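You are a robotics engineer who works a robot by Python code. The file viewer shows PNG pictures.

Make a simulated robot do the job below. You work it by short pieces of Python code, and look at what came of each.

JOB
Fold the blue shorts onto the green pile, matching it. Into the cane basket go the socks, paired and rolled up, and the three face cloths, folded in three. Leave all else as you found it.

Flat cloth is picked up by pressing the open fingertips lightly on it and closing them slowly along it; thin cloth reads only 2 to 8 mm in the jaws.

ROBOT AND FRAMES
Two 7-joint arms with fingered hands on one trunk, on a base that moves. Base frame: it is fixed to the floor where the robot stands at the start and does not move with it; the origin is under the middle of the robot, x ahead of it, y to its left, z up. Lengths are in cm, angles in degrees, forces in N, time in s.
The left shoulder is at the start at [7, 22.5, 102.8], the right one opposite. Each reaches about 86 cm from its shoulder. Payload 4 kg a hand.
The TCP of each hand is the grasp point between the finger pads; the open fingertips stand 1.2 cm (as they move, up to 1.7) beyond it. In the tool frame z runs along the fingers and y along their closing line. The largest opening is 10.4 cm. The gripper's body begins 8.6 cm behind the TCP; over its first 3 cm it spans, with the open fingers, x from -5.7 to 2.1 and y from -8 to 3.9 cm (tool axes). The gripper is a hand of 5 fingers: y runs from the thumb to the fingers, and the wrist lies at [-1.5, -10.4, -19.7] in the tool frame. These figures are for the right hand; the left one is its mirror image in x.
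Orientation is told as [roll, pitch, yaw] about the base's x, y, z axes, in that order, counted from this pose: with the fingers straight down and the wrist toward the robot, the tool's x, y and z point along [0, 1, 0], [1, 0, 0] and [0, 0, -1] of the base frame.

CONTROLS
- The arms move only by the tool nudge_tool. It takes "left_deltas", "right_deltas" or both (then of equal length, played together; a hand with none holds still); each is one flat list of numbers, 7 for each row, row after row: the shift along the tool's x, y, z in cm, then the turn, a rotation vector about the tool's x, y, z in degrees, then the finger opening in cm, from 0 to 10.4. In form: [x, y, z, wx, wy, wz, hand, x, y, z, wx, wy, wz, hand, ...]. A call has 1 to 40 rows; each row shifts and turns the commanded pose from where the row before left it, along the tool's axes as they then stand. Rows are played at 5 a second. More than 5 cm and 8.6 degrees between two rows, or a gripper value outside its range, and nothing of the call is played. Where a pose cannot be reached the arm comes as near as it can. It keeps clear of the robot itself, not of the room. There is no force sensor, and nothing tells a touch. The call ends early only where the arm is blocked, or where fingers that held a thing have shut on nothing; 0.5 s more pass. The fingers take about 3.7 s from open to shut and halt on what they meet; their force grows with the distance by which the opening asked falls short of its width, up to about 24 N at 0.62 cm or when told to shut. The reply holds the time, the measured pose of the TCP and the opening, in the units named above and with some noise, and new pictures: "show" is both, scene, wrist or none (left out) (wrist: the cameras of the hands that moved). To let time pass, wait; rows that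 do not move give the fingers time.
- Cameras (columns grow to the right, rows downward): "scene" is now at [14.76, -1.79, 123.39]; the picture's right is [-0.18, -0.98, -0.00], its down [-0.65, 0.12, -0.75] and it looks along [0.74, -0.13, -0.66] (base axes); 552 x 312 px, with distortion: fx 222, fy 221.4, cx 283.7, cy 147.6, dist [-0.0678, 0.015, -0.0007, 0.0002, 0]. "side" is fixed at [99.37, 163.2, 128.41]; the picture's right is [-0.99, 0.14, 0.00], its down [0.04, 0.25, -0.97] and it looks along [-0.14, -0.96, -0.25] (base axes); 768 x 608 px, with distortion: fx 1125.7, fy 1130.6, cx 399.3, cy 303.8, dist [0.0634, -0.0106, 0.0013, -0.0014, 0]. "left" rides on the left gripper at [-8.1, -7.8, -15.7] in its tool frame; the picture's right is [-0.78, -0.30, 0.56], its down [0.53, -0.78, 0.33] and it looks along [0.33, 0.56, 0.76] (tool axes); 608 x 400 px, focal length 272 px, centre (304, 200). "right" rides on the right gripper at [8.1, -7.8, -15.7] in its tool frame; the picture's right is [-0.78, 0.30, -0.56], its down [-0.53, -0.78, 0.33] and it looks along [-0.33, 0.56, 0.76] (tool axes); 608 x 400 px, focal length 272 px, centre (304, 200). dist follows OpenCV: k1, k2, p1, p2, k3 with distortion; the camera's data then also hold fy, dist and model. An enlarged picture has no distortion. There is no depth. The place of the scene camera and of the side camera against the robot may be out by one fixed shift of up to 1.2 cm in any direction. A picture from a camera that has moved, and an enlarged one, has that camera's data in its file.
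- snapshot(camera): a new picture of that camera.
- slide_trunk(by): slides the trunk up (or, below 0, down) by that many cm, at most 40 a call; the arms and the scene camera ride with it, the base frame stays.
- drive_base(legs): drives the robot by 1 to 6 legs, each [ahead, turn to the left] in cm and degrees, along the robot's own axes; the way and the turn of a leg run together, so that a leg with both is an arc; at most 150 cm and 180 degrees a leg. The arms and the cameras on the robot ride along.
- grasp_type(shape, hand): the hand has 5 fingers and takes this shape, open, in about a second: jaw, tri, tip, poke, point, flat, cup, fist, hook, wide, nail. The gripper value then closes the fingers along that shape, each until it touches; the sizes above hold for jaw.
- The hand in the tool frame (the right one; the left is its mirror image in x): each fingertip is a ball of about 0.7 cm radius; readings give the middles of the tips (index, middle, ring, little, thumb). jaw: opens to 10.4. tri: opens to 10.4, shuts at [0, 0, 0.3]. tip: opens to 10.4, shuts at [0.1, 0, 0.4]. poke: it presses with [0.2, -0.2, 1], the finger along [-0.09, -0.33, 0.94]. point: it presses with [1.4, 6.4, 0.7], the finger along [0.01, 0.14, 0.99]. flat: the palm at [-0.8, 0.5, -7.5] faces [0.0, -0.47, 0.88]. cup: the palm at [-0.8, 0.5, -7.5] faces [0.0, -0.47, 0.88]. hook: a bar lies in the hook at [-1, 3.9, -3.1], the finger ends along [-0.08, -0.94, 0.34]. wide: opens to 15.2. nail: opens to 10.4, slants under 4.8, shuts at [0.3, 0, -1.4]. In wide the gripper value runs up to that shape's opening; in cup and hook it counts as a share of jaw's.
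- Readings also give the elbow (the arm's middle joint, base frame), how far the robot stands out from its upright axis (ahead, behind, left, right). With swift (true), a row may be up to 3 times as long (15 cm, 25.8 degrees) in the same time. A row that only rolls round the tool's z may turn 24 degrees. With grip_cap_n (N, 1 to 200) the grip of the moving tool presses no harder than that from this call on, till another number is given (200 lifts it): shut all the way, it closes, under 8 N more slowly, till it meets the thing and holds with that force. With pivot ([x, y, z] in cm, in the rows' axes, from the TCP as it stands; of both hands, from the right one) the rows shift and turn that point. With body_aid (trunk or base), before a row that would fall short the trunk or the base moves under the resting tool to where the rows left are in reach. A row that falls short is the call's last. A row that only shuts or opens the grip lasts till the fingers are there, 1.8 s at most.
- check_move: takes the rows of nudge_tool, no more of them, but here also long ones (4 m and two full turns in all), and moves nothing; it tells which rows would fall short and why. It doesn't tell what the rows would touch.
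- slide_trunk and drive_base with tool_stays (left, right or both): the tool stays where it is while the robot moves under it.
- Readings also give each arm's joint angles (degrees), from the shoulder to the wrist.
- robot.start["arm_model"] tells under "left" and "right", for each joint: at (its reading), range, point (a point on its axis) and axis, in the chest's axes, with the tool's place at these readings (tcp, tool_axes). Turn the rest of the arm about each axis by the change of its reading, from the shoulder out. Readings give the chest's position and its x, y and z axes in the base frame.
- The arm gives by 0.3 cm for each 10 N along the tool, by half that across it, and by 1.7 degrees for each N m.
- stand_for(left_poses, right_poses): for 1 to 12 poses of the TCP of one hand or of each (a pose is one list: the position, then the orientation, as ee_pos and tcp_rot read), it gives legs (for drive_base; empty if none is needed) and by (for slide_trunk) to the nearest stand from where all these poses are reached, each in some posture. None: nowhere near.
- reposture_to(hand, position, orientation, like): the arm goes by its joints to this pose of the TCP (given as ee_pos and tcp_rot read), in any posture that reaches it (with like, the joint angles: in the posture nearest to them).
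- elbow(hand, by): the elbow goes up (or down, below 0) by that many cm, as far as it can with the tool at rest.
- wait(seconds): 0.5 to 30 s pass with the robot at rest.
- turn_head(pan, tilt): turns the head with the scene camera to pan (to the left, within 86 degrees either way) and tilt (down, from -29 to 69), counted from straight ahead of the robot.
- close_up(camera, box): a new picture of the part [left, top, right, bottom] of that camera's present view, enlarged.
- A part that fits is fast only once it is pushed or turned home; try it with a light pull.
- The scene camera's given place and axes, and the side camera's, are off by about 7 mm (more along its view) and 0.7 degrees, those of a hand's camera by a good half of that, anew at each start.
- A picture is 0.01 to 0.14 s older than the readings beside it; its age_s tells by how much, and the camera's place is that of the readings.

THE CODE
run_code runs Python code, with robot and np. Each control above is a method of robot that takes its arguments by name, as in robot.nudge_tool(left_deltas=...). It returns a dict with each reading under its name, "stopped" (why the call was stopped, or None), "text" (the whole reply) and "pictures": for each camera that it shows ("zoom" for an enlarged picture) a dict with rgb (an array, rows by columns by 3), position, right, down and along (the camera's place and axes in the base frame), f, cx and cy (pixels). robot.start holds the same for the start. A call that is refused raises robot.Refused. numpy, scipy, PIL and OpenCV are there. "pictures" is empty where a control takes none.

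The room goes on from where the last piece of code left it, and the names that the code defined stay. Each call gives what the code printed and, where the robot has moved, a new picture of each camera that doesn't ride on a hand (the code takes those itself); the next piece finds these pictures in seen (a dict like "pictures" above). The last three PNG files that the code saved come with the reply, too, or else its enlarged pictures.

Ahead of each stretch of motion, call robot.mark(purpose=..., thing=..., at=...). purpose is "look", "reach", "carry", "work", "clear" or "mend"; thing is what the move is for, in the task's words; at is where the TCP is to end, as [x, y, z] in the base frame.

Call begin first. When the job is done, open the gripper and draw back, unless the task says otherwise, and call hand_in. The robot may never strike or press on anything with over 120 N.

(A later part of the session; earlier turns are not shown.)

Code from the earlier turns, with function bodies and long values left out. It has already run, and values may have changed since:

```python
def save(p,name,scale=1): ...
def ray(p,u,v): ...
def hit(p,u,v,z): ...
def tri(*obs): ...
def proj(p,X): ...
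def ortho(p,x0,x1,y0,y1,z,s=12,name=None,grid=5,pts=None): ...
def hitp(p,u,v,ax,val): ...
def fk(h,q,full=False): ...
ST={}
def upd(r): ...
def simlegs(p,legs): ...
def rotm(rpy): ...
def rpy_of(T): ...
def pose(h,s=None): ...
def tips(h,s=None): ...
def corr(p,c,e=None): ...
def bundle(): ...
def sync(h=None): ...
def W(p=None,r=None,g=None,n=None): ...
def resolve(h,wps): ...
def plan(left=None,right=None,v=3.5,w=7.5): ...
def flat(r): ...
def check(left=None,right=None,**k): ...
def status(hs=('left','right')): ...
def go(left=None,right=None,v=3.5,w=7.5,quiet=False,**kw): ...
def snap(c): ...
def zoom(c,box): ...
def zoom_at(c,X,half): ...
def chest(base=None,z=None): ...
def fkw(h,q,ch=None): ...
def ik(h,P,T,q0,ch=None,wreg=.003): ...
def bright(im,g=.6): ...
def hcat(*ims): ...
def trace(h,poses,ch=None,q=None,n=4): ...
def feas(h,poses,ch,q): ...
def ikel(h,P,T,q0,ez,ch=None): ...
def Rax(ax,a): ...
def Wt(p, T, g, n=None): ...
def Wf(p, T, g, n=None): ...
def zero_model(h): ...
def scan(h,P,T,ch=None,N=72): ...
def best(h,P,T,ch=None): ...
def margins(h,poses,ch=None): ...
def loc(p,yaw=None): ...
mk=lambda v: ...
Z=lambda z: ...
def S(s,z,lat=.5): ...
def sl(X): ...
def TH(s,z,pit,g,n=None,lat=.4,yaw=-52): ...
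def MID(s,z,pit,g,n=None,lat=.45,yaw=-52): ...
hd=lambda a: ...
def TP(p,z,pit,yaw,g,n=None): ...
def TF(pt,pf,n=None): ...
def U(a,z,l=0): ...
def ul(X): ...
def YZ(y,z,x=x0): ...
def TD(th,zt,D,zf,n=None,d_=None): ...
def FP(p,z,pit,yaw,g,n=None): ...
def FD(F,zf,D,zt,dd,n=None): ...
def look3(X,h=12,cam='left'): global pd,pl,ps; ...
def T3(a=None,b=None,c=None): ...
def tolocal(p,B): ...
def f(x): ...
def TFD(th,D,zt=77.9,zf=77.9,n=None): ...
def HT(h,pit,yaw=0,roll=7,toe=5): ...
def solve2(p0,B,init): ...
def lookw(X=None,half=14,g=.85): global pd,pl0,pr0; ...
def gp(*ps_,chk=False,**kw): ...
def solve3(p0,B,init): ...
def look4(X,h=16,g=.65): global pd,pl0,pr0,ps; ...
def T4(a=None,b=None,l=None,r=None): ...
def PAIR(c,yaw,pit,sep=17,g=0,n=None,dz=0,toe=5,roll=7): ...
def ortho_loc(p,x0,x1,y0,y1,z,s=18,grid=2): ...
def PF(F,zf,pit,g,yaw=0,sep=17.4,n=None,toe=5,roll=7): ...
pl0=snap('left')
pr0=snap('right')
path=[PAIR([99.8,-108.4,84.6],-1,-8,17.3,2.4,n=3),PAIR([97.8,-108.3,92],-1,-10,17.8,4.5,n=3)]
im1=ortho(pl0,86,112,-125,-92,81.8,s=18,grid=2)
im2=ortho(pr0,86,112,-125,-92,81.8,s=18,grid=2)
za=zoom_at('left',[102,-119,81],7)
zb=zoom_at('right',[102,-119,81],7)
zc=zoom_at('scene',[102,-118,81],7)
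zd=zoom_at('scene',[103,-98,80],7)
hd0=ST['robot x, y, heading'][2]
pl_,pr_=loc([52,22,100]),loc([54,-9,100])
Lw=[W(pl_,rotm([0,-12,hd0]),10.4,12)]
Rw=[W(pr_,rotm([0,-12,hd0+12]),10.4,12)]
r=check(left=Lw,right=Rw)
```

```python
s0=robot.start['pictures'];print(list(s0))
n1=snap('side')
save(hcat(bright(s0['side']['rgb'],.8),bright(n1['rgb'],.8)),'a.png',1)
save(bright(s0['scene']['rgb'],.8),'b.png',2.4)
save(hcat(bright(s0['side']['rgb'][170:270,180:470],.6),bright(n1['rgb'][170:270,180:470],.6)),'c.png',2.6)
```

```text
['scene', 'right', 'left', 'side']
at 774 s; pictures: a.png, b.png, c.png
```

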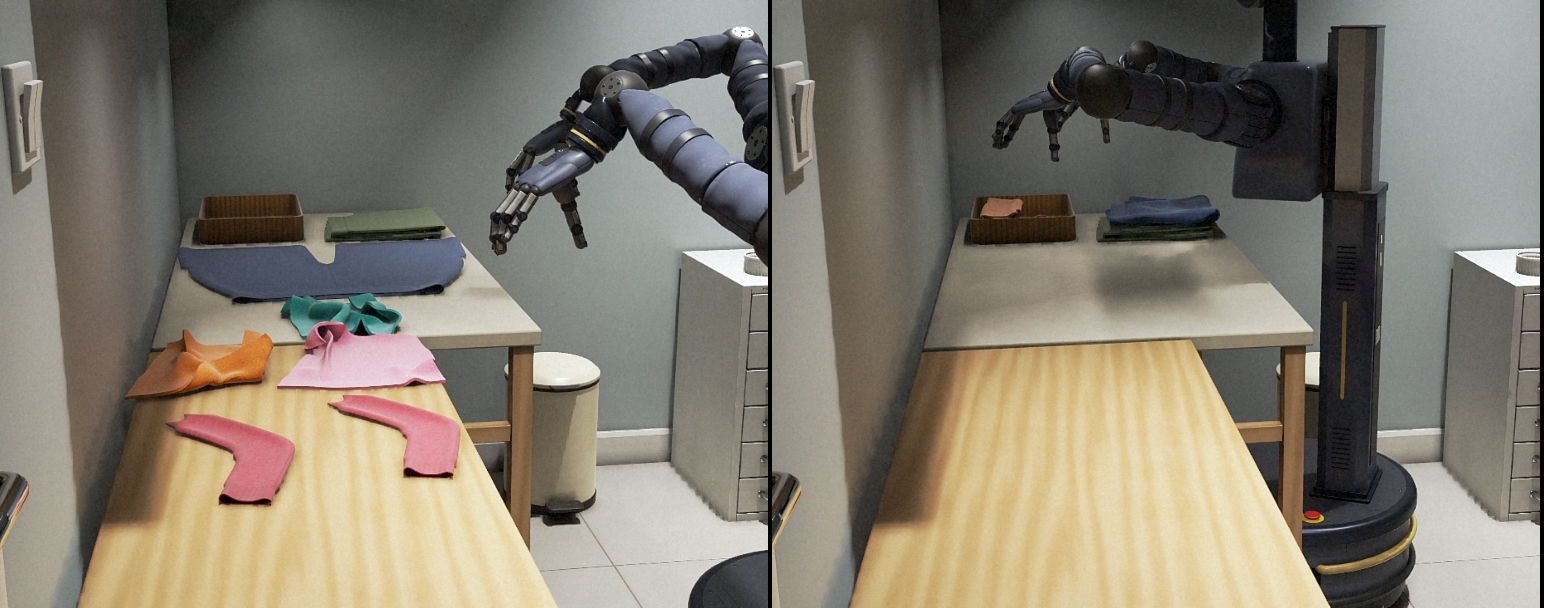

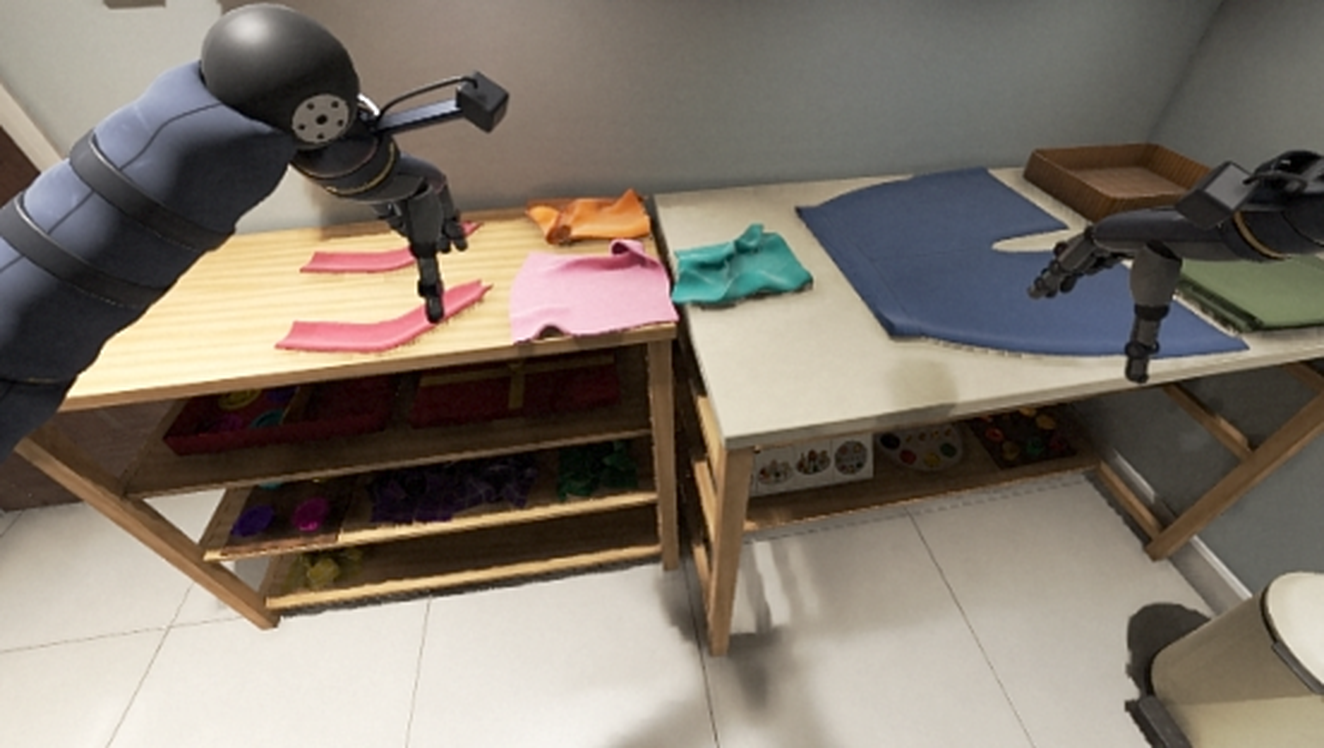

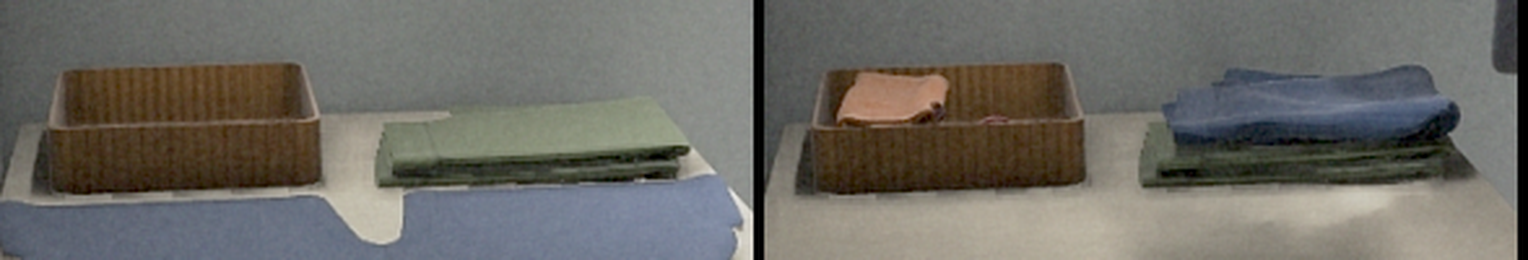

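Request:
hand_in()

```text
Handed in.
```

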